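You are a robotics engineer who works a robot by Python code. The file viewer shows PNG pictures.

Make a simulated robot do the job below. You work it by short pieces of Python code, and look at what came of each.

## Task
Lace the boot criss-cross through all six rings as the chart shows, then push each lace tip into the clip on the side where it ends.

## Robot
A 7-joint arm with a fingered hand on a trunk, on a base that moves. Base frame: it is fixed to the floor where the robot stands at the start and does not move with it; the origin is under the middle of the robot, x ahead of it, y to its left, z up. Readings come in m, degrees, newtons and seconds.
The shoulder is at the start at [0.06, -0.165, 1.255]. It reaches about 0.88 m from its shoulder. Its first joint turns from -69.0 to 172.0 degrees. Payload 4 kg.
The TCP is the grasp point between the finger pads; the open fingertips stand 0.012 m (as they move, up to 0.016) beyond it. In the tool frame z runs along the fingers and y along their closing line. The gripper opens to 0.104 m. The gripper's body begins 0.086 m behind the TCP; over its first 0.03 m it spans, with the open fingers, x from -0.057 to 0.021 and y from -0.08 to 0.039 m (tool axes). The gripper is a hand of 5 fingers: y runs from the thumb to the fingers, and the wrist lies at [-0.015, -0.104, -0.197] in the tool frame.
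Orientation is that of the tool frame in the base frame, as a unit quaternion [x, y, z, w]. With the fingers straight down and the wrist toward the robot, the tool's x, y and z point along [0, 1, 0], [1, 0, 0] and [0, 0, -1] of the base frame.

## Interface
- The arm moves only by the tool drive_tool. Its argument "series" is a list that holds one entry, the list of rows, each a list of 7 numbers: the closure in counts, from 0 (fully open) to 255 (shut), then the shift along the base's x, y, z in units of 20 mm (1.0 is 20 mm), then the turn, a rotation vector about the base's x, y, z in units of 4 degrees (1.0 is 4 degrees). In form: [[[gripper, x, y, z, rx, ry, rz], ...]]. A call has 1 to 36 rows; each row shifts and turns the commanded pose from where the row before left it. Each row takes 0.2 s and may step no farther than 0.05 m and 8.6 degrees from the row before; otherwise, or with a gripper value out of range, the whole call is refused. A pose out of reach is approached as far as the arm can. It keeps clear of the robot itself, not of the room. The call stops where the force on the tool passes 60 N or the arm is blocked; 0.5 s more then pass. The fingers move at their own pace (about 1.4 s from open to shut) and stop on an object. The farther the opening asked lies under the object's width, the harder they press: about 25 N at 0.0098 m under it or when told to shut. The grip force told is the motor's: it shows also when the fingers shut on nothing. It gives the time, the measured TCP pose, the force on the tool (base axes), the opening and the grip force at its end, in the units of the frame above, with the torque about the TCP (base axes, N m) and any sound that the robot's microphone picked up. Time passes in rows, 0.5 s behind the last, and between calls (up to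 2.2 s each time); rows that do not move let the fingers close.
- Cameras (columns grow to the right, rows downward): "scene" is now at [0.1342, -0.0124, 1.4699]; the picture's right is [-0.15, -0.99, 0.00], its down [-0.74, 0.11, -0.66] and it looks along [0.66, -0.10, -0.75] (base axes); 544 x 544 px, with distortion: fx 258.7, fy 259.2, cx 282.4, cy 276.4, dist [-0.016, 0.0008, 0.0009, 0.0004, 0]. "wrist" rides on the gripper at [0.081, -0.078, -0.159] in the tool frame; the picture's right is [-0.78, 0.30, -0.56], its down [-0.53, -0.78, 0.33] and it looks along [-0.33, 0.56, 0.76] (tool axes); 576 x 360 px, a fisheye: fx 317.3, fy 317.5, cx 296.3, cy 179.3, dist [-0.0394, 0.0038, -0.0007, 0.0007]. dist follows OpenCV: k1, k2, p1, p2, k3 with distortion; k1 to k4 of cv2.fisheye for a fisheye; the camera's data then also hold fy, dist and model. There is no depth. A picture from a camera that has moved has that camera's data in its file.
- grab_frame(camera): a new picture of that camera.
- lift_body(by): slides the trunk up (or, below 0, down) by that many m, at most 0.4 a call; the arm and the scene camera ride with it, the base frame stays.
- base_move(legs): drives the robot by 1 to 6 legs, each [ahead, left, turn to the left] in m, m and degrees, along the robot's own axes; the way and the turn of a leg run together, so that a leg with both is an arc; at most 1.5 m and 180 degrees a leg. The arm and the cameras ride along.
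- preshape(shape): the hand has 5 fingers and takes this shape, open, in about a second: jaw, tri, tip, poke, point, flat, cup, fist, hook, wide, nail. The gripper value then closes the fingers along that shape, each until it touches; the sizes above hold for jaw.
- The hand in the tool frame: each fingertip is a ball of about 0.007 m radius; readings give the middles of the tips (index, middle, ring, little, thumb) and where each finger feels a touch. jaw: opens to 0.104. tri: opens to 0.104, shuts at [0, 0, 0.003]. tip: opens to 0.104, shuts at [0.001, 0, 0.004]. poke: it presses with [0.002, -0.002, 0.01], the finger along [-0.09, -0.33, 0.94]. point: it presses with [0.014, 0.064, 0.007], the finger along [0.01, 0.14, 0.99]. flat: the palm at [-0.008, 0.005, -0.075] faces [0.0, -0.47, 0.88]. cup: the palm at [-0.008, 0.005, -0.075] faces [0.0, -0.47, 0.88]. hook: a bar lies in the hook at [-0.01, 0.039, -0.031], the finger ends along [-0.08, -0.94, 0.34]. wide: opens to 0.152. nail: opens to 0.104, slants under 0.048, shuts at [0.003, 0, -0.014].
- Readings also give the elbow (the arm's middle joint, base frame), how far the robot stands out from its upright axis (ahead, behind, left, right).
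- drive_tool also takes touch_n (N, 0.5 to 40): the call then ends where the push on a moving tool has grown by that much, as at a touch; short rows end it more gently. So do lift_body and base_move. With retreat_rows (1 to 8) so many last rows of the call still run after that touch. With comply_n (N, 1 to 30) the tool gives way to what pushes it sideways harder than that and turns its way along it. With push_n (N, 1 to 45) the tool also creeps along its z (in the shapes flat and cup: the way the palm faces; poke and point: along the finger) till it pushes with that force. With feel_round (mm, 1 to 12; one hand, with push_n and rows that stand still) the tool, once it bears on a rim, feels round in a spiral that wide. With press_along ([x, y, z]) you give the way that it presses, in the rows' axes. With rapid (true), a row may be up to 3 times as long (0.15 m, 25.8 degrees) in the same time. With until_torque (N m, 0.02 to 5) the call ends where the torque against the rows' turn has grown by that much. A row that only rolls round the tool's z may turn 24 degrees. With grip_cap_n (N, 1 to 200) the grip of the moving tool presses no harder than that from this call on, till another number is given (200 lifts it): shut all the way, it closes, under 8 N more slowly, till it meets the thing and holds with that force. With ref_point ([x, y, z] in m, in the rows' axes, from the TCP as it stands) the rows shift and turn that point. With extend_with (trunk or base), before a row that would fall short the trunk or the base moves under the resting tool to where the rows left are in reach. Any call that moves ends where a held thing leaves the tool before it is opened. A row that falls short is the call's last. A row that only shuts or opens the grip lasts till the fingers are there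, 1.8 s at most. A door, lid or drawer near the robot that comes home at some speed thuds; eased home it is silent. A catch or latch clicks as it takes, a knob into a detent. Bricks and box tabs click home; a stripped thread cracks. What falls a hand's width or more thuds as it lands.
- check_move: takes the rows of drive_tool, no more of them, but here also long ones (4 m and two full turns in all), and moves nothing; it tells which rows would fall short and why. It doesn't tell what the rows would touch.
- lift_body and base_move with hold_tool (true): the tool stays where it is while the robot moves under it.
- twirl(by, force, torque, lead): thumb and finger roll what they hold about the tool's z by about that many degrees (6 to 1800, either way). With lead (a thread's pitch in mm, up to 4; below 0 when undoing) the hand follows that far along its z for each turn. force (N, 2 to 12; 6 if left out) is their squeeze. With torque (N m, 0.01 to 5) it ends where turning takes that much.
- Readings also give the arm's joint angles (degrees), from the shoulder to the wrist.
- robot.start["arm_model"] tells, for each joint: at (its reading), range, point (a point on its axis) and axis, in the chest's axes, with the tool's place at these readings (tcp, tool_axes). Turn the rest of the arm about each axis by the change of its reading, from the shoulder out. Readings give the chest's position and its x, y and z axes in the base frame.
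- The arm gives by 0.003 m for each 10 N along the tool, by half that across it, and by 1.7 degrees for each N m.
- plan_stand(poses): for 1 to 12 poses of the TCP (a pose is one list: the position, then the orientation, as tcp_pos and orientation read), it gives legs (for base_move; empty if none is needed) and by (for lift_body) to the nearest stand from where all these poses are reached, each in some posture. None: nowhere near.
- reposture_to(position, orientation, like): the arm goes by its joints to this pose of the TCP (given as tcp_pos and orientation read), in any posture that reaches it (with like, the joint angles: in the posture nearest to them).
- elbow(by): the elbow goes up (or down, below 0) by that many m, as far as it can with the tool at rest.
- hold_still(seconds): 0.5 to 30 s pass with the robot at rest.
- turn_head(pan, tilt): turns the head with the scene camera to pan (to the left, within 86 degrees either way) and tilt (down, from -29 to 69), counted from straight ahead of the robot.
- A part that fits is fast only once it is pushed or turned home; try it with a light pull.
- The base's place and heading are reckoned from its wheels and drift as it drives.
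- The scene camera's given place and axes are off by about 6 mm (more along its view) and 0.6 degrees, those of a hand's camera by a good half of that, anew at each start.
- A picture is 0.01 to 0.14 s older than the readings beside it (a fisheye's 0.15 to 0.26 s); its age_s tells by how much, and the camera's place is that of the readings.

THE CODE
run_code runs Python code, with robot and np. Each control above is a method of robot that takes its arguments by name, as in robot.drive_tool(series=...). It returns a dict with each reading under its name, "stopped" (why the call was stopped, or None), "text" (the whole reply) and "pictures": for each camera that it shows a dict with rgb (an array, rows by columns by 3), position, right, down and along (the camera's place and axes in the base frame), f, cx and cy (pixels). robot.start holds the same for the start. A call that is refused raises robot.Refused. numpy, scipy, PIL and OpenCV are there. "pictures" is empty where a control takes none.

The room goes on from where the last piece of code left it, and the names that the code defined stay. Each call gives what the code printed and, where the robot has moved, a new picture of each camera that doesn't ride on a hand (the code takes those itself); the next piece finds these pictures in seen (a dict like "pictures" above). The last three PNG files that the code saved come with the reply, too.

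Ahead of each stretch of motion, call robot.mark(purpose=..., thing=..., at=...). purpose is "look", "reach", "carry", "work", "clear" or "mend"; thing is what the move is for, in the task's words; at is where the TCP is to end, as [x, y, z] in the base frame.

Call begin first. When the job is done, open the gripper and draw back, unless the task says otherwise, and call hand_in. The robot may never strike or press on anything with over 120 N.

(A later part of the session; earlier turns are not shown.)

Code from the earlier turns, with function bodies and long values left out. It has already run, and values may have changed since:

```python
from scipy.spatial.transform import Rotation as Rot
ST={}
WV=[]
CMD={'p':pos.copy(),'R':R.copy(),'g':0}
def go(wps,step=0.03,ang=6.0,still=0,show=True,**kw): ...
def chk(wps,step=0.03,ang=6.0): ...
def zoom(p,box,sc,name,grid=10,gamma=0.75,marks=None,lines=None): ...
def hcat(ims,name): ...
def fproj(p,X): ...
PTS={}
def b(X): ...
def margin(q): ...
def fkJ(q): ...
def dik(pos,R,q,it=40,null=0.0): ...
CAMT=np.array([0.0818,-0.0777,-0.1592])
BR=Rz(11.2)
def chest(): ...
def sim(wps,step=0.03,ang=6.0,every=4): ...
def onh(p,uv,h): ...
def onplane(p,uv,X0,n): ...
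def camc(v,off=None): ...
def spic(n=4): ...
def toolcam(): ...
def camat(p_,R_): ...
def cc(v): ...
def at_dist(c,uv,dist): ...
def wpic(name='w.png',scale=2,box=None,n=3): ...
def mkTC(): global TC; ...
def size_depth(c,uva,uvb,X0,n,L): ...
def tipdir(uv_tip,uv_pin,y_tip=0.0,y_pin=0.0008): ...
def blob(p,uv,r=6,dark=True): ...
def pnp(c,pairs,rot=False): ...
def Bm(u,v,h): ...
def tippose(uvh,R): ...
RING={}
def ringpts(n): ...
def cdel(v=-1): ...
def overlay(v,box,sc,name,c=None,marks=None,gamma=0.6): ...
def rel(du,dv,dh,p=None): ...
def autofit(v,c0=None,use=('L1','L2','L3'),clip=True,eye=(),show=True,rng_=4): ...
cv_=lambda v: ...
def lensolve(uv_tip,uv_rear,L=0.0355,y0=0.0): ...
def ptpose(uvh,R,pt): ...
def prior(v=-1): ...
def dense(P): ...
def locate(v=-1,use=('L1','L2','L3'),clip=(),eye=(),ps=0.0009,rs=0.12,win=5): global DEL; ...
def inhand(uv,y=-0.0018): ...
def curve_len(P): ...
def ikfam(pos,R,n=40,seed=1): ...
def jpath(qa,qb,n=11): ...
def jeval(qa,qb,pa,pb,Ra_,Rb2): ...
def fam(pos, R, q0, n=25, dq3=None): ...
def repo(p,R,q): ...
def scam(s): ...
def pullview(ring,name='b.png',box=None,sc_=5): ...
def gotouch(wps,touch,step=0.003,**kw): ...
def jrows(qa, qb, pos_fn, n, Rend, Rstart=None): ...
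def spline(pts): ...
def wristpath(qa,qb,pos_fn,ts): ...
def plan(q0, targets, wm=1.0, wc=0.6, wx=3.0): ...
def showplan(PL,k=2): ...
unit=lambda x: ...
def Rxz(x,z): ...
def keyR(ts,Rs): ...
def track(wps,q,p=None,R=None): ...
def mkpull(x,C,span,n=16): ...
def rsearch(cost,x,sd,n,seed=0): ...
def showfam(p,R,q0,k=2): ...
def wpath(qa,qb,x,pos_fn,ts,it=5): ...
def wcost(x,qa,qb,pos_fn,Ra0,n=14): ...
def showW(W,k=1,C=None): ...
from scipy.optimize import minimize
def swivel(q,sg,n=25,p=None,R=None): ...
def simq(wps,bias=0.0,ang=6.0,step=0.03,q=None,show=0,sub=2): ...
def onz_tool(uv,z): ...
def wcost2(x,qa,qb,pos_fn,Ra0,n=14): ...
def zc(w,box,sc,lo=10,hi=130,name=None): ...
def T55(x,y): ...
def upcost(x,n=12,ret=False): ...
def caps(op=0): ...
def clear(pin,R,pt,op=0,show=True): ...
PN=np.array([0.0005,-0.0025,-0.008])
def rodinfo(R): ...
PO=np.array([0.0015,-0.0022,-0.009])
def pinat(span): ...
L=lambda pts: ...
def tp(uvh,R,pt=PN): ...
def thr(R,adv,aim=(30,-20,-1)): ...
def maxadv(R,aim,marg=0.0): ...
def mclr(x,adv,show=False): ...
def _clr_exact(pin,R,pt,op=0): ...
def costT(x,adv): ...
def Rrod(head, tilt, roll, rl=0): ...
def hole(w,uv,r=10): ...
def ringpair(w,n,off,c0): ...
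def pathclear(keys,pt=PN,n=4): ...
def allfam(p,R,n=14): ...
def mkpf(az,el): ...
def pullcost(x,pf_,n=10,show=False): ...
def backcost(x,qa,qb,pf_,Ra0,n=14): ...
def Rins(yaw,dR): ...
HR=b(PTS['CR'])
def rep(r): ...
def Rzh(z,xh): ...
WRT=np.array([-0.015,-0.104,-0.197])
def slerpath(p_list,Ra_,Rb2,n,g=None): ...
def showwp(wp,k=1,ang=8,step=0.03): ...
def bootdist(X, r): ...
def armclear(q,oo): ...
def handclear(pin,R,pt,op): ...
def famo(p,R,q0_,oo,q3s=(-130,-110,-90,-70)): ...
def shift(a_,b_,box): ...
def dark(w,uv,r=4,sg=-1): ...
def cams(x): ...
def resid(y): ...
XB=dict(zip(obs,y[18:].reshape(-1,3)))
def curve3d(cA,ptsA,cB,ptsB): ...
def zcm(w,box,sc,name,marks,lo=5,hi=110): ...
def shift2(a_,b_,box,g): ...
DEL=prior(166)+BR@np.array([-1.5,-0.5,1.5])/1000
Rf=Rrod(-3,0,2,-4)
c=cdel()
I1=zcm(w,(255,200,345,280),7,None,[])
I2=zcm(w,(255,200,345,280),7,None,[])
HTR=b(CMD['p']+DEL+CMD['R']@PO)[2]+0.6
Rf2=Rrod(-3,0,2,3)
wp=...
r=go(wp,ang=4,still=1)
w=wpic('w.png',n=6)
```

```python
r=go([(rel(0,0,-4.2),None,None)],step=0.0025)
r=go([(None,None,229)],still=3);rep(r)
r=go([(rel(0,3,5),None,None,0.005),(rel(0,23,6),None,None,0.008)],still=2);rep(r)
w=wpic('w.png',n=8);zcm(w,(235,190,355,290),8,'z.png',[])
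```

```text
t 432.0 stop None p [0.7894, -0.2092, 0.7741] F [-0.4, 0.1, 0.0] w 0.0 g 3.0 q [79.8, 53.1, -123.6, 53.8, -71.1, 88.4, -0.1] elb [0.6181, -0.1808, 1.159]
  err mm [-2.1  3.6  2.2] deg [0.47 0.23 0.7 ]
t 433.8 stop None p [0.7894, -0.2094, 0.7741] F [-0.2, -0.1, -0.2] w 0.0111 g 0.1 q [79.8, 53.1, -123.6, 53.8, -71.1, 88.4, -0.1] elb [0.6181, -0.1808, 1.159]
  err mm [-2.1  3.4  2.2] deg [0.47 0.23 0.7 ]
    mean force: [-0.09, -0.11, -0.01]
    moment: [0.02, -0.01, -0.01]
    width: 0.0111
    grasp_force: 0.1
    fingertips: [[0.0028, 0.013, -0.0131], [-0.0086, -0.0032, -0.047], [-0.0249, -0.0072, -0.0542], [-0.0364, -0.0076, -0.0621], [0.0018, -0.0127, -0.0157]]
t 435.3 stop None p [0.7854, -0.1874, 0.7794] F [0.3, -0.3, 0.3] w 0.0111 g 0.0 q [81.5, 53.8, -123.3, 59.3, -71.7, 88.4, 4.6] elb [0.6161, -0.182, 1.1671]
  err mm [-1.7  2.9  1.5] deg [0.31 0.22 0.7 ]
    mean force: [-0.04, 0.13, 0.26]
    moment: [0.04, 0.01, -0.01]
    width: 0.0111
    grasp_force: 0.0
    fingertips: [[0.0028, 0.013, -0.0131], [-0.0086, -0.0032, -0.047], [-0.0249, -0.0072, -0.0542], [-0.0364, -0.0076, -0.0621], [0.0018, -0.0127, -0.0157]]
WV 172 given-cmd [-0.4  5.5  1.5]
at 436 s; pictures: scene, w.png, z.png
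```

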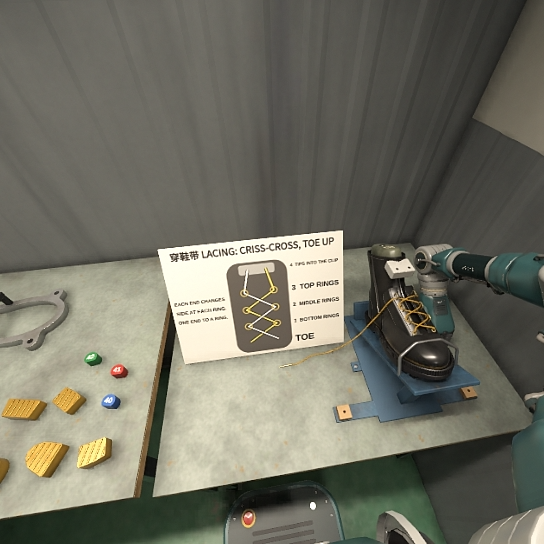

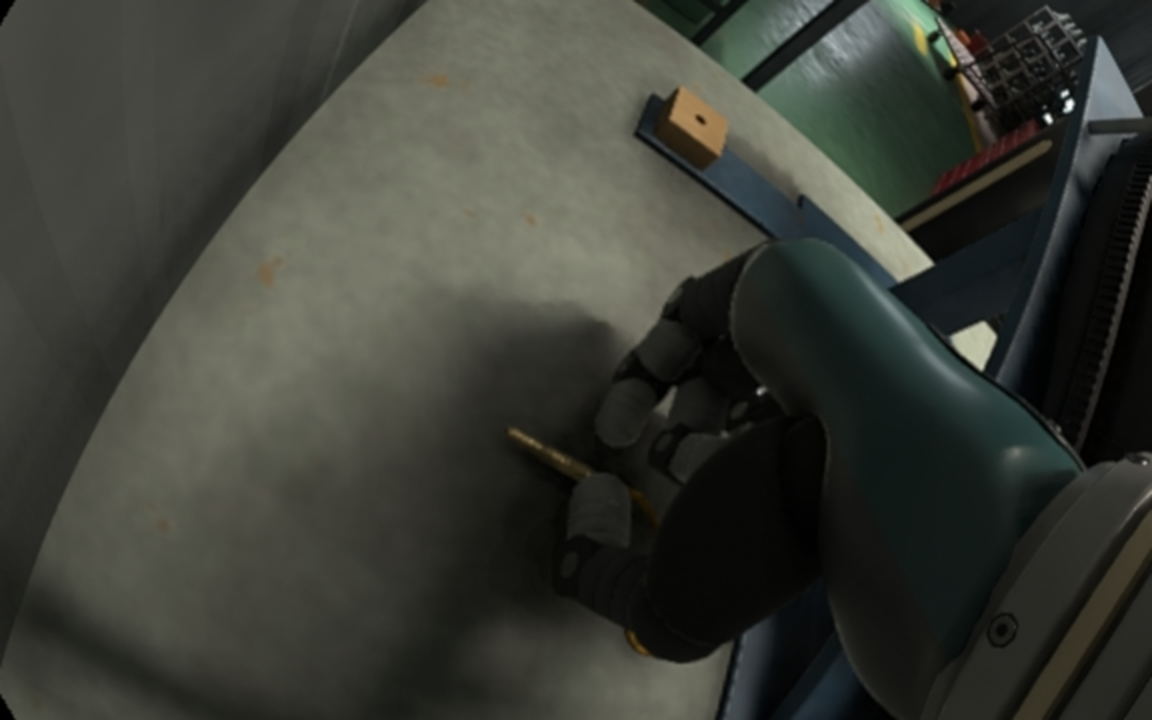

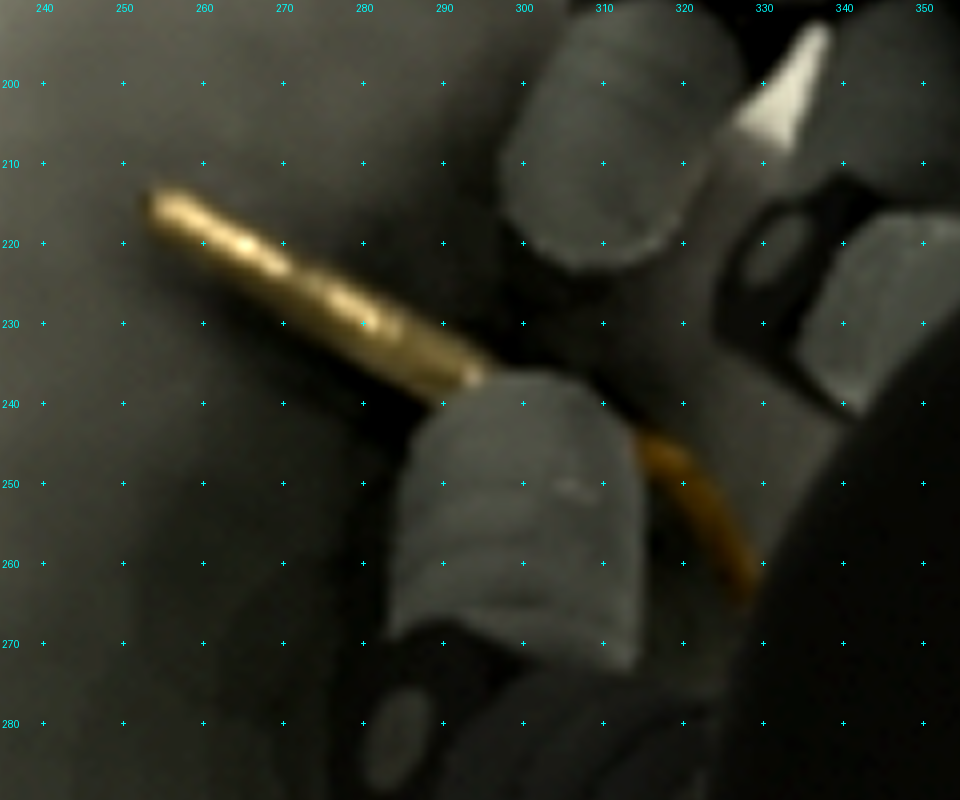

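```python
A_=onz_tool((253,214.3),-0.0017);B_=onz_tool((292,237),-0.0032)
dv=CMD['R']@np.array([A_[0]-0.0328,(B_[1]*0.7+A_[1]*0.3)+0.0014,0]);dv[2]=0;print(dv@BR*1000)
r=gotouch([(CMD['p']+dv+[0,0,-0.003],None,None),(CMD['p']+dv+[0,0,-0.0095],None,None)],2.5,step=0.002);rep(r);print(r['stopped'],ST['p'])
w=wpic(None,n=8);zcm(w,(235,190,355,290),8,'z.png',[])
```

```text
tool [30.2 -1.2 -1.7]
tool [ 2.5 -1.6 -3.2]
[0.2191 2.5484 0.    ]
t 439.4 stop stopped in row 6: the force on the tool changed by as much as was asked; the commanded pose now lies on the row's line, as far along as the tool got p [0.7848, -0.1844, 0.7724] F [0.8, -0.7, 1.5] w 0.0115 g 0.0 q [80.5, 52.9, -123.1, 58.3, -71.4, 88.0, 4.4] elb [0.6184, -0.1764, 1.1624]
    moment: [-0.01, 0.06, 0.0]
    width: 0.0115
    grasp_force: 0.0
    fingertips: [[0.0031, 0.014, -0.014], [-0.0086, -0.0032, -0.047], [-0.0249, -0.0072, -0.0542], [-0.0364, -0.0076, -0.0621], [0.0018, -0.0127, -0.0157]]
    touch: [[0.0062, 0.0166, -0.0072], -, -, -, -]
stopped in row 6: the force on the tool changed by as much as was asked; the commanded pose now lies on the row's line, as far along as the tool got [ 0.7848 -0.1844  0.7724]
WV 173 given-cmd [0.8 4.1 1.9]
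at 439 s; pictures: scene, z.png
```

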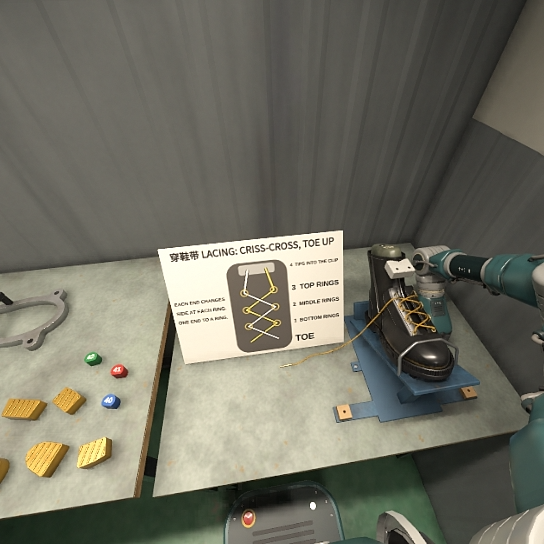

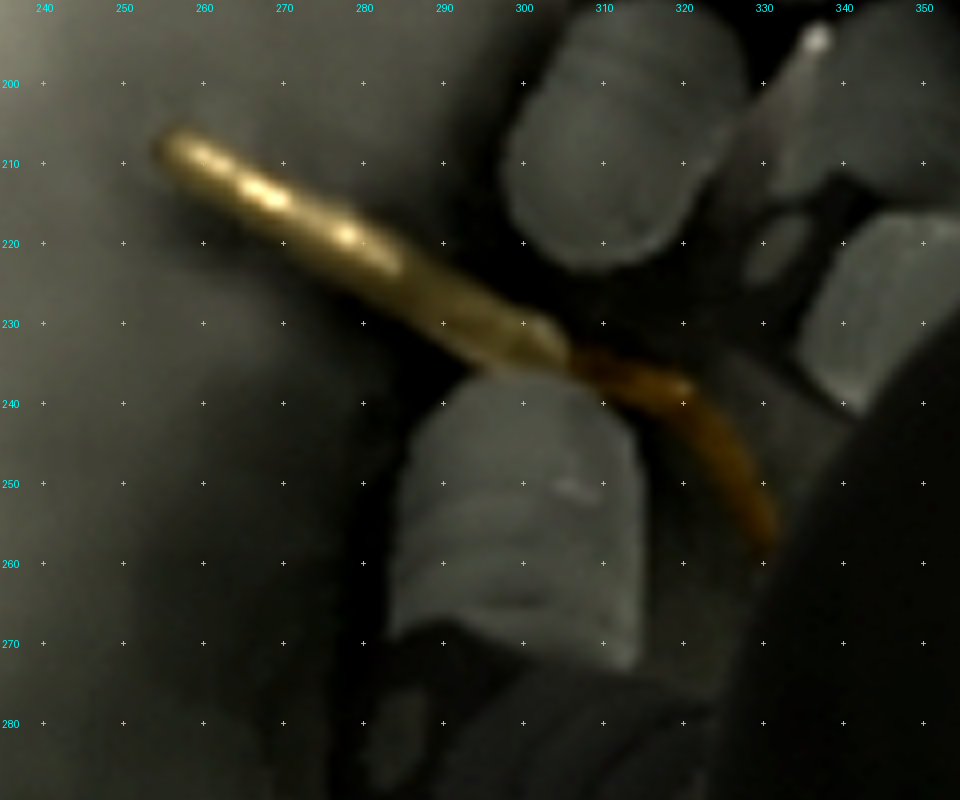

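```python
print(onz_tool((254.3,207.3),-0.0078),onz_tool((305,234.5),-0.0092))
r=go([(rel(-0.3,-1.2,-0.5),None,None),(None,None,255)],still=3,grip_cap_n=3);rep(r)
w=wpic(None,n=8);zcm(w,(235,190,355,290),8,'z.png',[])
```

```text
tool [33.2 -0.  -7.8]
tool [-2.1  1.3 -9.2]
[ 0.0332 -0.     -0.0078] [-0.0021  0.0013 -0.0092]
t 440.9 stop None p [0.7862, -0.1846, 0.7729] F [-0.8, -0.6, 3.2] w 0.0002 g 2.4 q [80.4, 53.1, -123.1, 58.4, -71.5, 87.9, 4.4] elb [0.6172, -0.1779, 1.1619]
  err mm [-0.5  4.4  2.4] deg [0.39 0.31 0.61]
    mean force: [-0.87, -0.21, 2.91]
    moment: [-0.03, 0.03, 0.01]
    width: 0.0002
    grasp_force: 2.4
    fingertips: [[0.0038, 0.0059, -0.0142], [-0.008, -0.0031, -0.0519], [-0.0249, -0.0069, -0.0604], [-0.0381, -0.0065, -0.0663], [0.0021, -0.0089, -0.015]]
    touch: [[0.0028, 0.0043, -0.0074], -, -, -, [0.0012, -0.0041, -0.0083]]
WV 174 given-cmd [-0.5  4.4  2.1]
at 441 s; pictures: scene, z.png
```

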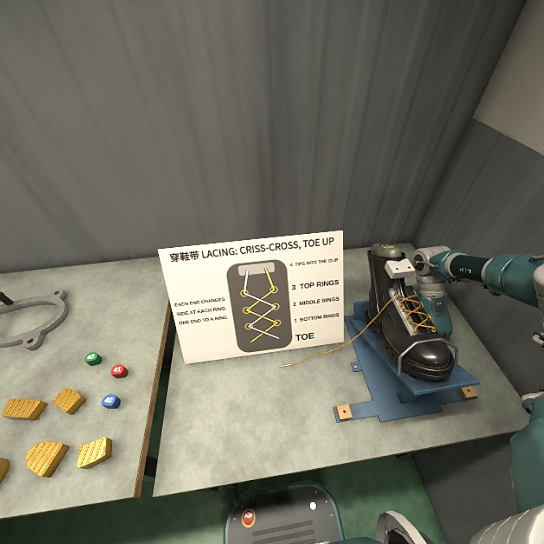

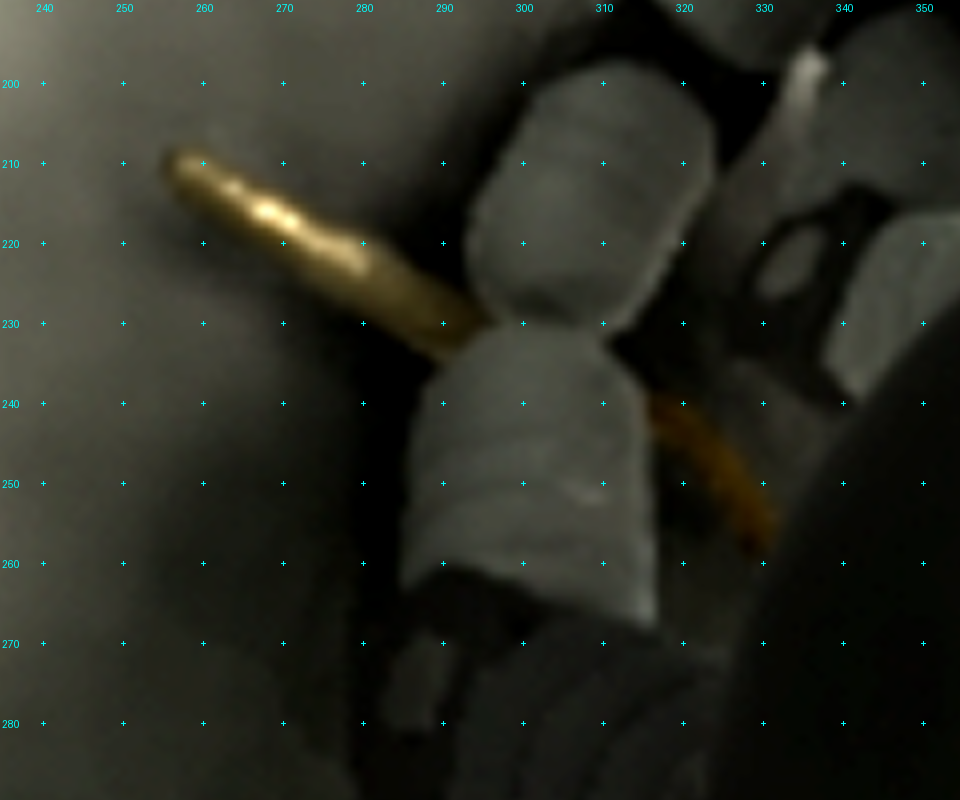

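```python
s=spic(4);SC=b(s['position']);print('scene cam',SC.round());o,Rb_=chest()
Tp=np.array([0.0332,-0.0022,-0.007]);dR=unit(Tp-np.array([0.0005,-0.0025,-0.0085]))
def vis(ptuvh,R,toolpt,X,cam):
    Rb=BR.T@R;C=caps(0)+[('palm',np.array([x,y,z]),13) for x in (-45,-20,9) for y in (-25,0,28) for z in (-90,-110,-130)]
    P=np.array([np.array(ptuvh)+Rb@(p-np.array(toolpt)*1000) for _,p,_ in C]);rr=np.array([x[2] for x in C]);d_=unit(cam-X);t=np.clip((P-X)@d_,0,None);dist=np.linalg.norm(P-X-t[:,None]*d_,axis=1)-rr;return round(dist.min(),1),C[dist.argmin()][0]
for yaw in (70,85,100,112):
    R=Rins(yaw,dR);P_=HR+[0,0,3]
    print(yaw,[vis(P_,R,Tp,P_+[0,0,k],SC) for k in (0,6,12)],'cam',b(Bm(*P_)+R@(CAMT-Tp)).round(),'camclear',round(bootdist(b(Bm(*(HR-[0,0,15]))+R@(CAMT-Tp)),30)))
    for q in famo(Bm(*P_)-R@Tp,R,[64,101,-91,112,26,39,-32],o,(-120,-95)): print('      ',np.round(q).astype(int),round(margin(q)),armclear(q,o),'elb',np.round(b(o+Rb_@fkJ(q)[3][3])))
```

```text
scene cam [-273.  306.  439.]
70 [(np.float64(-6.8), 'ring1'), (np.float64(-8.4), 'palm'), (np.float64(-10.5), 'palm')] cam [-101.  -32.    4.] camclear -24
       [  94  105 -120  131  112   21 -128] 13 (63, 58) elb [-411. -181.  209.]
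       [  65  102  -95  131  109   28 -121] 13 (63, 55) elb [-392. -184.  245.]
85 [(np.float64(-6.3), 'middle1'), (np.float64(-7.5), 'middle1'), (np.float64(-3.4), 'middle1')] cam [-90. -76.   4.] camclear -6
       [  97  106 -119  122   35   20  -50] 22 (70, 60) elb [-419. -179.  205.]
       [ 68 104 -96 122  53  26 -65] 22 (70, 56) elb [-400. -183.  245.]
100 [(np.float64(-3.0), 'index1'), (np.float64(-3.3), 'middle0'), (np.float64(-6.5), 'middle0')] cam [ -68. -115.    4.] camclear 35
       [ 100  103 -120  111    9   39  -25] 27 (97, 56) elb [-399. -183.  204.]
       [ 70 101 -95 111  22  41 -35] 33 (97, 54) elb [-385. -185.  237.]
112 [(np.float64(-5.5), 'index1'), (np.float64(-5.9), 'index1'), (np.float64(-5.9), 'index0')] cam [ -44. -142.    4.] camclear 64
       [ 100   97 -120  101    5   55  -21] 27 (126, 52) elb [-368. -187.  209.]
       [ 72  96 -95 101  11  55 -25] 43 (126, 51) elb [-361. -188.  227.]
at 441 s; pictures: none, as the robot has not moved
```

```python
for dz in (0,-0.06):
  print('dz',dz)
  for yaw in (110,118,124,130,136):
    R=Rins(yaw,dR);P_=HR+[0,0,3];oo=o+[0,0,dz]
    print(yaw,[vis(P_,R,Tp,P_+[0,0,k],SC+[0,0,dz*1000]) for k in (-3,0,6,12)],'cam',b(Bm(*P_)+R@(CAMT-Tp)).round(),{k:float(v[0]) for k,v in clear(HR-[0,0,17],R,Tp,0,False).items() if v[0]<8})
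    for q in famo(Bm(*P_)-R@Tp,R,[72,96,-95,101,11,55,-25],oo,(-120,-95)): print('      ',np.round(q).astype(int),round(margin(q)),armclear(q,oo),'elb',np.round(b(oo+Rb_@fkJ(q)[3][3])))
```

```text
dz 0
110 [(np.float64(-5.5), 'index1'), (np.float64(-6.7), 'index1'), (np.float64(-5.8), 'index1'), (np.float64(-5.7), 'index0')] cam [ -49. -138.    4.] {'clip': 5.2, 'shaft': 6.0}
       [  99   98 -119  103    6   52  -21] 28 (121, 53) elb [-374. -186.  209.]
       [ 72  97 -95 103  12  53 -26] 41 (121, 52) elb [-366. -187.  229.]
118 [(np.float64(-1.4), 'index1'), (np.float64(-3.0), 'index1'), (np.float64(-5.7), 'index0'), (np.float64(-5.5), 'index0')] cam [ -30. -153.    4.] {'clip': 5.3, 'shaft': 6.6}
       [ 100   94 -120   96    5   63  -20] 27 (139, 51) elb [-349. -188.  212.]
       [ 72  94 -94  96   7  63 -22] 48 (139, 51) elb [-345. -188.  223.]
124 [(np.float64(0.9), 'index1'), (np.float64(-0.5), 'index0'), (np.float64(-3.4), 'index0'), (np.float64(-3.5), 'index0')] cam [ -15. -163.    4.] {'clip': 5.3, 'shaft': 6.0}
       [  99   91 -120   91    4   71  -20] 27 (143, 41) elb [-328. -188.  216.]
       [ 74  91 -95  91   5  71 -20] 44 (143, 41) elb [-327. -188.  217.]
130 [(np.float64(3.0), 'index0'), (np.float64(1.4), 'index0'), (np.float64(-0.8), 'index0'), (np.float64(-1.4), 'index0')] cam [   1. -171.    4.] {'clip': 5.3, 'shaft': 5.4}
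       [  98   87 -120   86    4   78  -20] 27 (143, 32) elb [-306. -186.  219.]
       [ 75  87 -95  86   2  78 -19] 37 (143, 32) elb [-308. -186.  212.]
136 [(np.float64(5.0), 'index0'), (np.float64(3.6), 'index0'), (np.float64(1.7), 'index0'), (np.float64(0.5), 'index0')] cam [  18. -177.    4.] {'clip': 5.4, 'shaft': 4.7}
       [  97   83 -120   80    4   86  -21] 27 (143, 25) elb [-282. -182.  221.]
       [ 76  84 -95  80   0  86 -18] 29 (143, 25) elb [-288. -183.  207.]
dz -0.06
110 [(np.float64(-3.7), 'index1'), (np.float64(-5.0), 'index1'), (np.float64(-6.3), 'index1'), (np.float64(-5.2), 'index0')] cam [ -49. -138.    4.] {'clip': 5.2, 'shaft': 6.0}
       [ 114  102 -120  106   -6   52   -3] 27 (117, 56) elb [-391. -183.  131.]
       [ 83 100 -94 106   4  51 -12] 38 (120, 53) elb [-385. -186.  167.]
118 [(np.float64(0.7), 'index1'), (np.float64(-0.8), 'index1'), (np.float64(-3.7), 'index1'), (np.float64(-6.0), 'index0')] cam [ -30. -153.    4.] {'clip': 5.3, 'shaft': 6.6}
       [ 112   98 -120   99   -3   62   -6] 27 (132, 52) elb [-366. -187.  143.]
       [ 84  97 -95  99   2  62 -10] 45 (135, 51) elb [-362. -188.  164.]
124 [(np.float64(3.4), 'index1'), (np.float64(1.7), 'index1'), (np.float64(-1.8), 'index0'), (np.float64(-3.6), 'index0')] cam [ -15. -163.    4.] {'clip': 5.3, 'shaft': 6.0}
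       [ 111   94 -120   94   -2   70   -7] 27 (141, 41) elb [-345. -188.  152.]
       [ 84  93 -95  94   1  70  -9] 45 (143, 41) elb [-343. -188.  162.]
130 [(np.float64(5.6), 'index0'), (np.float64(3.6), 'index0'), (np.float64(0.3), 'index0'), (np.float64(-1.1), 'index0')] cam [   1. -171.    4.] {'clip': 5.3, 'shaft': 5.4}
       [ 110   90 -120   89    0   78   -9] 27 (143, 32) elb [-323. -187.  160.]
       [ 85  90 -95  89   0  78  -9] 37 (143, 32) elb [-323. -187.  160.]
136 [(np.float64(7.3), 'index0'), (np.float64(5.6), 'index0'), (np.float64(2.7), 'index0'), (np.float64(1.1), 'index0')] cam [  18. -177.    4.] {'clip': 5.4, 'shaft': 4.7}
       [ 108   86 -120   83    1   85  -11] 27 (143, 25) elb [-299. -185.  167.]
       [ 85  86 -95  83  -1  85  -9] 30 (143, 25) elb [-301. -185.  158.]
at 441 s; pictures: none, as the robot has not moved
```

```python
robot.mark(purpose='carry',thing='right lace tip to the right hole of the clip',at=(Bm(*(HR+[0,0,30]))-Rins(105,dR)@Tp).tolist())
r=go([(rel(0,0,8),None,None,0.004),(rel(0,3,40),None,None,0.008)],still=2);rep(r)
w=wpic('w.png',n=10);hcat([zcm(WV[174],(245,198,325,258),9,None,[]),zcm(w,(245,198,325,258),9,None,[])],'z.png')
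```

```text
t 442.8 stop None p [0.7854, -0.1843, 0.8125] F [-0.2, -0.8, 0.1] w 0.0002 g 2.7 q [85.9, 56.5, -122.7, 64.2, -73.1, 91.9, 6.9] elb [0.609, -0.1937, 1.1835]
  err mm [-0.7  1.7  2. ] deg [0.47 0.23 0.62]
    mean force: [-0.39, -0.17, -0.15]
    moment: [0.0, 0.05, 0.01]
    width: 0.0002
    grasp_force: 2.7
    fingertips: [[0.0038, 0.0059, -0.0142], [-0.008, -0.0024, -0.0531], [-0.0249, -0.0056, -0.0602], [-0.0381, -0.0065, -0.0663], [0.0021, -0.0089, -0.015]]
    touch: [[-0.0005, 0.0003, -0.0084], -, -, -, [0.0007, -0.004, -0.0093]]
WV 175 given-cmd [2.  3.6 1.5]
at 443 s; pictures: scene, w.png, z.png
```

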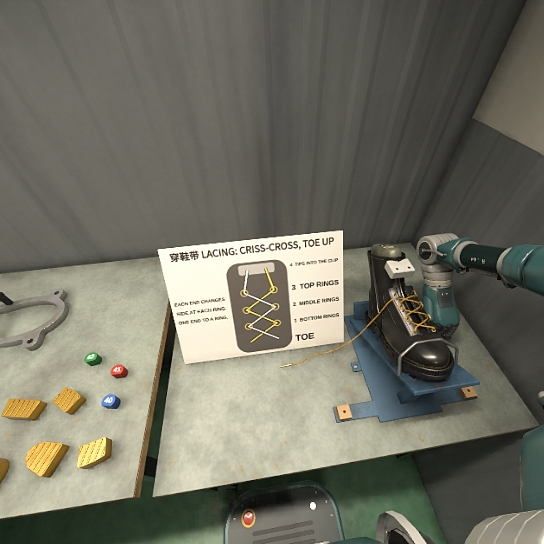

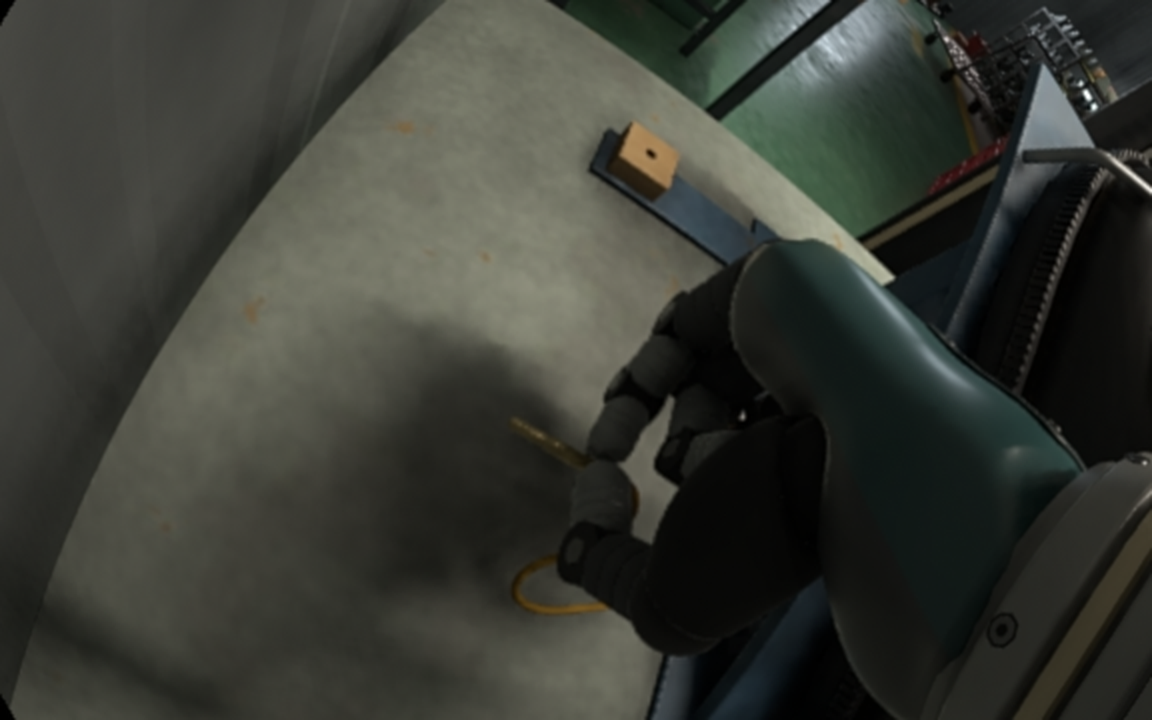

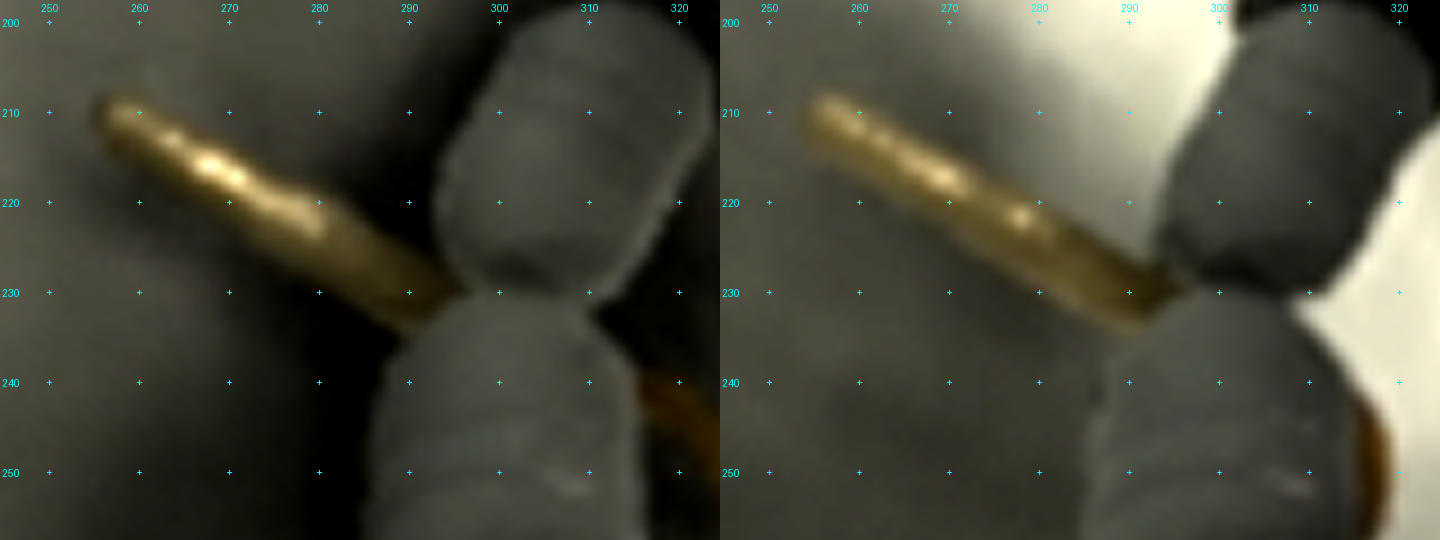

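```python
Tp=onz_tool((254.3,209.3),-0.0071);PR=np.array([0.0001,-0.0018,-0.0088]);dR=unit(Tp-PR);print(dR)
Rc_=Rins(106,dR);pH=Bm(*(HR+[0,-3,26]))-Rc_@Tp;print(b(pH))
f=spline([CMD['p'].copy(),Bm(30,-130,-70),Bm(36,-108,30),Bm(55,-62,88),pH])
R0_=CMD['R'].copy();rv=Rot.from_matrix(Rc_@R0_.T).as_rotvec();print(np.degrees(np.linalg.norm(rv)))
n=36;ts=np.linspace(0,1,n+1)[1:];ease=lambda t:t*t*(3-2*t)
tt=0.35*ts+0.65*ease(ts);fr=np.clip((tt-0.18)/0.82,0,1);fr=0.6*fr+0.4*ease(fr)
wp=[(f(t),Rot.from_rotvec(rv*k).as_matrix()@R0_,None) for t,k in zip(tt,fr)]
showwp(wp,3)
for p_,R_,_ in wp[2::3]: print(np.round(b(p_)),handclear(b(p_+R_@PN),R_,PN,0)[0],'pt',round(bootdist(b(p_+R_@Tp),2)),'wrist',round(bootdist(b(p_+R_@WRT),50)),'cam',round(bootdist(b(p_+R_@CAMT),30)))
```

```text
tool [32.5 -0.7 -7.1]
[0.9981 0.0325 0.0524]
[ 78.2273 -12.3721  99.5521]
107.73162575120534
2 [  87   57 -123   65  -73   93    8] tcp [  30 -140 -162] cam [  98 -217    4] wr [ 129 -120   38] elb [-146 -124  204] g [-0.05  0.03  1.  ]
5 [  90   59 -123   68  -74   95   10] tcp [  30 -138 -140] cam [  98 -215   26] wr [ 129 -118   60] elb [-152 -129  214] g [-0.05  0.03  1.  ]
8 [  94   61 -122   71  -74   98   11] tcp [  30 -135 -112] cam [  96 -214   54] wr [ 127 -117   89] elb [-162 -135  226] g [-0.04  0.04  1.  ]
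11 [  98   67 -119   74  -70   99   11] tcp [  30 -131  -79] cam [  74 -233   81] wr [ 109 -144  130] elb [-194 -153  235] g [0.08 0.12 0.99]
14 [ 102   74 -115   77  -64   98   11] tcp [  30 -127  -44] cam [  42 -256  102] wr [  79 -180  168] elb [-234 -170  237] g [0.26 0.21 0.94]
17 [ 104   82 -112   80  -56   95   11] tcp [  32 -120   -7] cam [   4 -274  110] wr [  38 -218  194] elb [-278 -182  232] g [0.47 0.27 0.84]
20 [ 106   90 -109   83  -45   89   11] tcp [  36 -108   29] cam [ -31 -275  104] wr [  -6 -242  203] elb [-321 -188  223] g [0.67 0.29 0.68]
23 [ 107   96 -109   89  -35   79   10] tcp [ 43 -91  61] cam [ -56 -257   91] wr [ -43 -246  197] elb [-358 -188  212] g [0.83 0.26 0.49]
26 [ 108  101 -112   95  -26   68    7] tcp [ 52 -69  84] cam [ -66 -223   73] wr [ -67 -232  180] elb [-384 -185  202] g [0.93 0.19 0.32]
29 [ 109  103 -116  101  -17   58    1] tcp [ 63 -46  95] cam [ -66 -186   53] wr [ -79 -207  158] elb [-397 -183  195] g [0.98 0.12 0.18]
32 [ 111  104 -121  105   -9   51   -6] tcp [ 72 -26  98] cam [ -61 -155   37] wr [ -82 -183  139] elb [-398 -182  191] g [0.99 0.06 0.1 ]
35 [ 113  103 -125  107   -4   47  -11] tcp [ 78 -12 100] cam [ -57 -134   29] wr [ -82 -166  128] elb [-396 -183  188] g [1.   0.03 0.05]
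err 0.0 maxdq [1. 3. 2. 2. 3. 4. 2.]
[  30. -140. -162.] (np.float64(23.0), 'palm') pt 105 wrist 32 cam 144
[  30. -138. -140.] (np.float64(26.5), 'palm') pt 104 wrist 30 cam 147
[  30. -135. -112.] (np.float64(25.2), 'palm') pt 106 wrist 32 cam 146
[  30. -131.  -79.] (np.float64(36.8), 'little1') pt 110 wrist 73 cam 166
[  30. -127.  -44.] (np.float64(49.8), 'little0') pt 111 wrist 125 cam 192
[  32. -120.   -7.] (np.float64(62.5), 'ring0') pt 102 wrist 171 cam 216
[  36. -108.   29.] (np.float64(68.2), 'little0') pt 94 wrist 204 cam 227
[ 43. -91.  61.] (np.float64(56.7), 'index0') pt 76 wrist 216 cam 204
[ 52. -69.  84.] (np.float64(34.9), 'index0') pt 47 wrist 208 cam 165
[ 63. -46.  94.] (np.float64(22.9), 'index0') pt 16 wrist 178 cam 124
[ 72. -26.  98.] (np.float64(21.8), 'index0') pt -1 wrist 148 cam 93
[ 78. -12. 100.] (np.float64(21.9), 'index0') pt -1 wrist 130 cam 74
at 443 s; pictures: none, as the robot has not moved
```

```python
qa=dik(Rb_.T@(CMD['p']-o),Rb_.T@CMD['R'],ST['q'].copy(),30)[0]
f=spline([CMD['p'].copy(),Bm(28,-122,-70),Bm(30,-92,25),Bm(48,-52,88),pH])
qb=min(fam(pH,Rc_,[100,103,-120,108,5,47,-20]),key=lambda q:abs(q[2]+112));print(np.round(qb))
def cost3(x,qa,qb,pf_,Ra0,n=14):
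    W=wpath(qa,qb,x,pf_,np.linspace(0,1,n+1)[1:],3);c=0;qp=qa;Rp=Ra0
    for t,(p,R,q,P) in zip(np.linspace(0,1,n+1)[1:],W):
        g=-R[2]
        c+=400*max(0,0.03+0.5*(1-t)-g[2])**2+np.linalg.norm(p-pf_(t))*3000
        c+=max(0,-218-b(p+R@CAMT)[1])**2*0.02+max(0,-185-b(P[5])[1])**2*0.02+max(0,18-margin(q))**2*0.2
        c+=max(0,25-bootdist(b(P[5]),50))**2*0.02+max(0,18-bootdist(b(p+R@np.array([-0.046,0.01,-0.06])),12))**2*0.05+max(0,18-bootdist(b(p+R@np.array([-0.046,0.0,-0.12])),12))**2*0.05+max(0,15-bootdist(b(p+R@np.array([0.004,0.04,-0.036])),9))**2*0.05
        c+=np.sum((q-qp)**2)*0.002+np.degrees(Rot.from_matrix(R@Rp.T).magnitude())**2*0.006;qp=q;Rp=R
    return c
o_=minimize(cost3,np.zeros(12),args=(qa,qb,f,CMD['R']),method='BFGS',options=dict(maxiter=30,eps=0.05));print(o_.fun,np.round(o_.x))
W=wpath(qa,qb,o_.x,f,tt);wp=[(p,R,None) for p,R,_,_ in W[:-1]]+[(pH,Rc_,None)]
showwp(wp,3)
for p_,R_,_ in wp[2::3]: print(np.round(b(p_)),handclear(b(p_+R_@PN),R_,PN,0)[0],'pt',np.round(b(p_+R_@Tp)),'wrist',round(bootdist(b(p_+R_@WRT),50)),'cam',round(bootdist(b(p_+R_@CAMT),30)))
```

```text
[  93.  101. -109.  107.    4.   47.  -17.]
14.52175238585102 [  7. -22.  -3.  37.  18. -28. -12.  39.  17. -16. -13.  25.]
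2 [  88   60 -122   69  -74   89   14] tcp [  30 -139 -162] cam [  79 -219    9] wr [ 115 -124   44] elb [-161 -134  208] g [-0.06  0.11  0.99]
5 [  93   67 -121   78  -75   85   23] tcp [  29 -136 -141] cam [  48 -218   36] wr [  91 -127   74] elb [-193 -153  220] g [-0.05  0.22  0.97]
8 [  97   75 -119   87  -76   81   33] tcp [  29 -131 -113] cam [   6 -217   60] wr [  57 -136  109] elb [-239 -172  226] g [0.03 0.35 0.93]
11 [ 101   85 -116   95  -75   74   39] tcp [  28 -125  -82] cam [ -41 -218   75] wr [  12 -151  140] elb [-295 -185  223] g [0.2  0.45 0.87]
14 [ 103   95 -113  102  -72   67   39] tcp [  28 -116  -48] cam [ -80 -219   78] wr [ -36 -166  161] elb [-351 -188  213] g [0.41 0.49 0.77]
17 [ 106  103 -112  106  -66   61   36] tcp [  28 -106  -13] cam [-106 -216   77] wr [ -76 -176  172] elb [-395 -184  201] g [0.6  0.48 0.64]
20 [ 109  108 -112  109  -58   56   32] tcp [ 30 -93  22] cam [-120 -206   75] wr [-104 -182  178] elb [-424 -177  187] g [0.75 0.42 0.51]
23 [ 114  112 -113  111  -50   53   27] tcp [ 34 -78  56] cam [-123 -193   72] wr [-120 -183  179] elb [-440 -171  172] g [0.86 0.33 0.39]
26 [ 119  113 -118  111  -40   51   21] tcp [ 43 -60  81] cam [-112 -178   65] wr [-121 -182  171] elb [-441 -168  159] g [0.94 0.22 0.27]
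29 [ 125  112 -125  110  -31   49   13] tcp [ 56 -41  94] cam [ -91 -162   51] wr [-109 -179  156] elb [-429 -169  149] g [0.98 0.14 0.17]
32 [ 131  110 -133  108  -23   49    6] tcp [ 69 -24  98] cam [ -71 -146   38] wr [ -93 -172  140] elb [-414 -172  145] g [0.99 0.07 0.1 ]
35 [ 135  109 -139  107  -18   48    1] tcp [ 78 -12 100] cam [ -57 -134   29] wr [ -82 -166  128] elb [-402 -174  143] g [1.   0.03 0.05]
err 0.0 maxdq [2. 3. 3. 3. 3. 2. 3.]
[  30. -139. -162.] (np.float64(17.9), 'palm') pt [  25. -171. -153.] wrist 36 cam 147
[  29. -136. -141.] (np.float64(13.8), 'palm') pt [  20. -167. -132.] wrist 40 cam 150
[  29. -131. -113.] (np.float64(8.3), 'palm') pt [  13. -160. -107.] wrist 57 cam 157
[  28. -125.  -82.] (np.float64(14.0), 'palm') pt [   7. -151.  -82.] wrist 93 cam 169
[  28. -117.  -48.] (np.float64(21.7), 'palm') pt [   5. -140.  -56.] wrist 136 cam 159
[  28. -106.  -13.] (np.float64(27.6), 'index1') pt [   6. -127.  -28.] wrist 170 cam 152
[ 30. -93.  22.] (np.float64(27.3), 'index1') pt [  10. -111.    2.] wrist 175 cam 142
[ 34. -78.  56.] (np.float64(40.5), 'index1') pt [ 17. -91.  31.] wrist 176 cam 129
[ 43. -60.  81.] (np.float64(32.7), 'index0') pt [ 29. -70.  53.] wrist 169 cam 112
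[ 56. -41.  94.] (np.float64(24.4), 'index0') pt [ 45. -49.  63.] wrist 155 cam 96
[ 69. -24.  98.] (np.float64(22.1), 'index0') pt [ 60. -29.  66.] wrist 140 cam 83
[ 78. -12. 100.] (np.float64(21.9), 'index0') pt [ 70. -17.  67.] wrist 130 cam 74
at 443 s; pictures: none, as the robot has not moved
```

```python
chk(wp,0.03,8)
r=go(wp[:25],ang=8,still=0);rep(r)
w=wpic('w.png',n=8)
s=spic(8);zoom(s,(360,220,500,360),7,'s.png',grid=20)
```

```text
36 every row is in reach
fingertips at the last pose, as now bent (base frame): [[0.792, -0.049, 1.085], [0.762, -0.074, 1.099], [0.756, -0.079, 1.116], [0.753, -0.082, 1.129], [0.798, -0.063, 1.087]]
t 448.9 stop None p [0.7782, -0.1155, 1.055] F [0.5, 0.1, 0.4] w 0.0002 g 3.0 q [116.0, 112.7, -114.8, 111.7, -47.4, 52.2, 25.3] elb [0.3257, -0.2999, 1.1531]
  err mm [-0.8  1.1  2.7] deg [-0.51 -0.73  0.52]
    moment: [0.01, 0.01, -0.02]
    width: 0.0002
    grasp_force: 3.0
    fingertips: [[0.0038, 0.0059, -0.0142], [-0.008, -0.0024, -0.0531], [-0.0249, -0.0056, -0.0602], [-0.0381, -0.0065, -0.0663], [0.0021, -0.0089, -0.015]]
    touch: [[-0.0002, 0.0008, -0.0084], -, -, -, [0.001, -0.0046, -0.0092]]
WV 176 given-cmd [0.1 2.  2.3]
at 449 s; pictures: scene, w.png, s.png
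```

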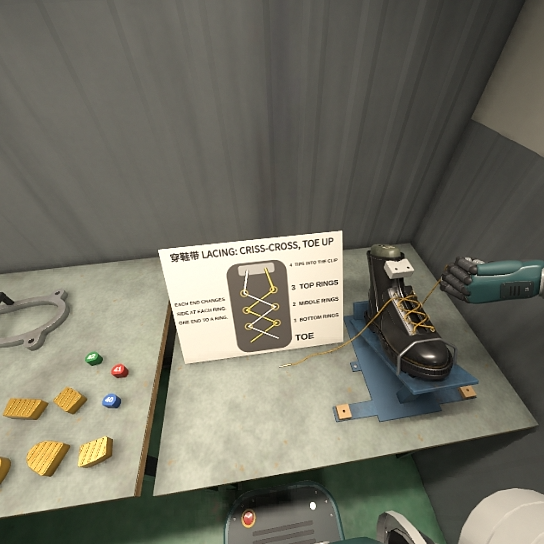

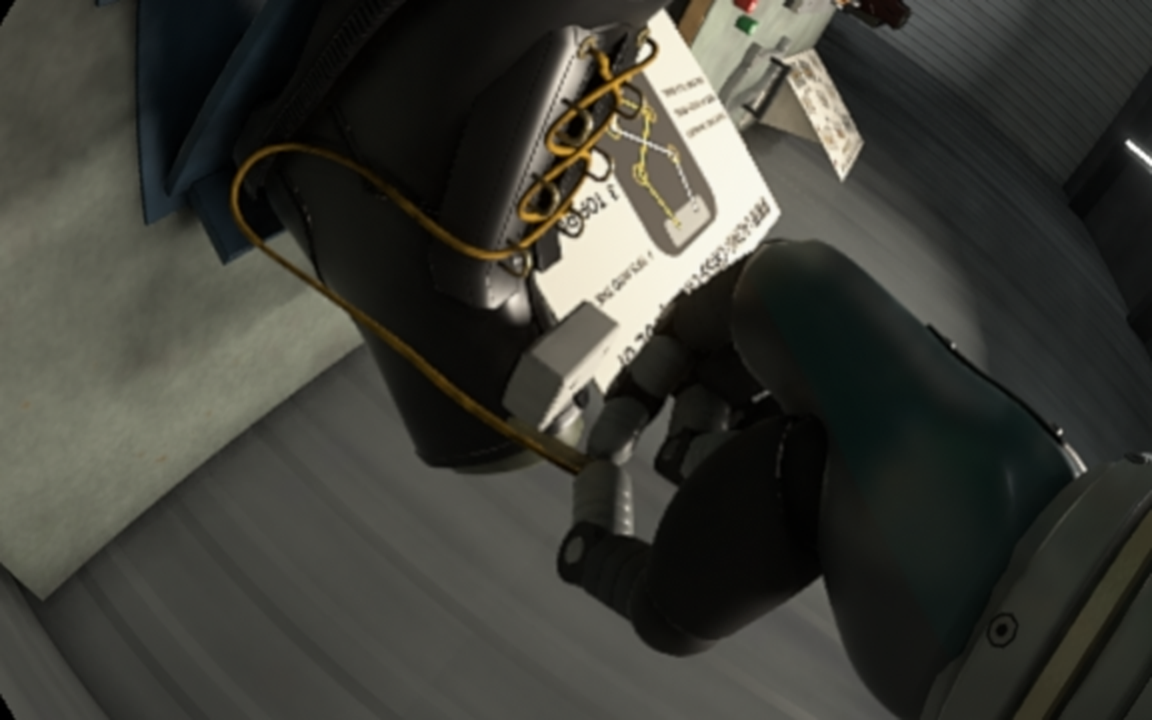

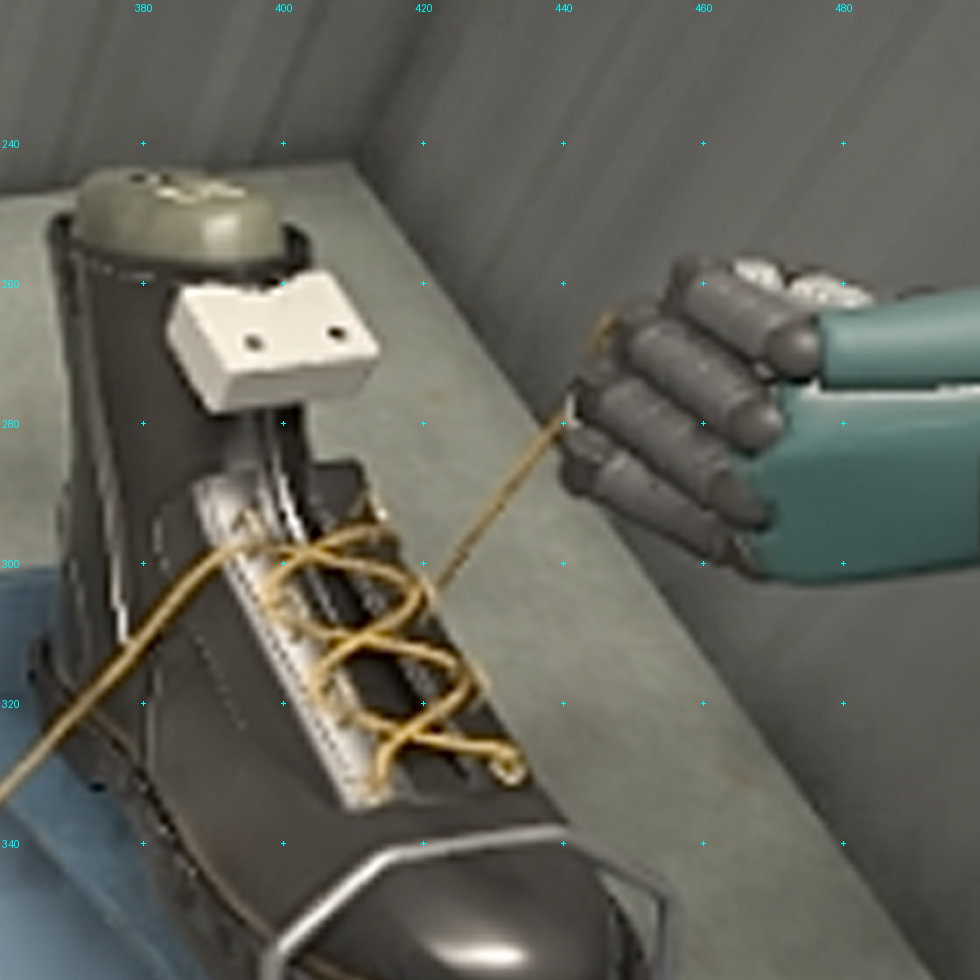

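```python
r=go(wp[25:],ang=8,still=2);rep(r)
w=wpic('w.png',n=12)
s=spic(8);zoom(s,(360,220,500,360),7,'s.png',grid=20)
CLIPB=np.array([Bm(u,v,h) for u,v,h in [(60.5,24.5,22),(60.5,-24.5,22),(60.5,-24.5,41),(60.5,24.5,41),(60.5,24.5,22),(60.5,-24.5,22),(97,-24.5,22),(97,-24.5,41),(60.5,-24.5,41)]])
DEL=prior(-1)+BR@np.array([1.5,0,0])/1000
c=cdel();zoom(w,(130,0,330,260),4,'z.png',gamma=0.55,lines=[fproj(c,P) for P in RING.values()]+[fproj(c,CLIPB)],marks=list(fproj(c,np.array([PTS['CR'],PTS['CL'],CMD['p']+DEL+CMD['R']@Tp]))))
```

```text
t 451.8 stop None p [0.8076, -0.0466, 1.0882] F [1.2, -0.2, 0.7] w 0.0002 g 2.9 q [127.8, 106.4, -135.2, 107.5, -12.5, 46.9, -4.1] elb [0.3675, -0.2998, 1.1517]
  err mm [-0.7  3.3  2. ] deg [-0.36 -0.55  0.09]
    mean force: [0.15, -0.06, 0.26]
    moment: [0.03, 0.01, -0.03]
    width: 0.0002
    grasp_force: 2.9
    fingertips: [[0.0038, 0.0059, -0.0142], [-0.008, -0.0024, -0.0531], [-0.0249, -0.0056, -0.0602], [-0.0381, -0.0065, -0.0663], [0.0021, -0.0089, -0.015]]
    touch: [[-0.0004, -0.0001, -0.0075], -, -, -, [0.0012, -0.0041, -0.0096]]
WV 177 given-cmd [2.  2.3 2.4]
at 452 s; pictures: scene, w.png, s.png, z.png
```

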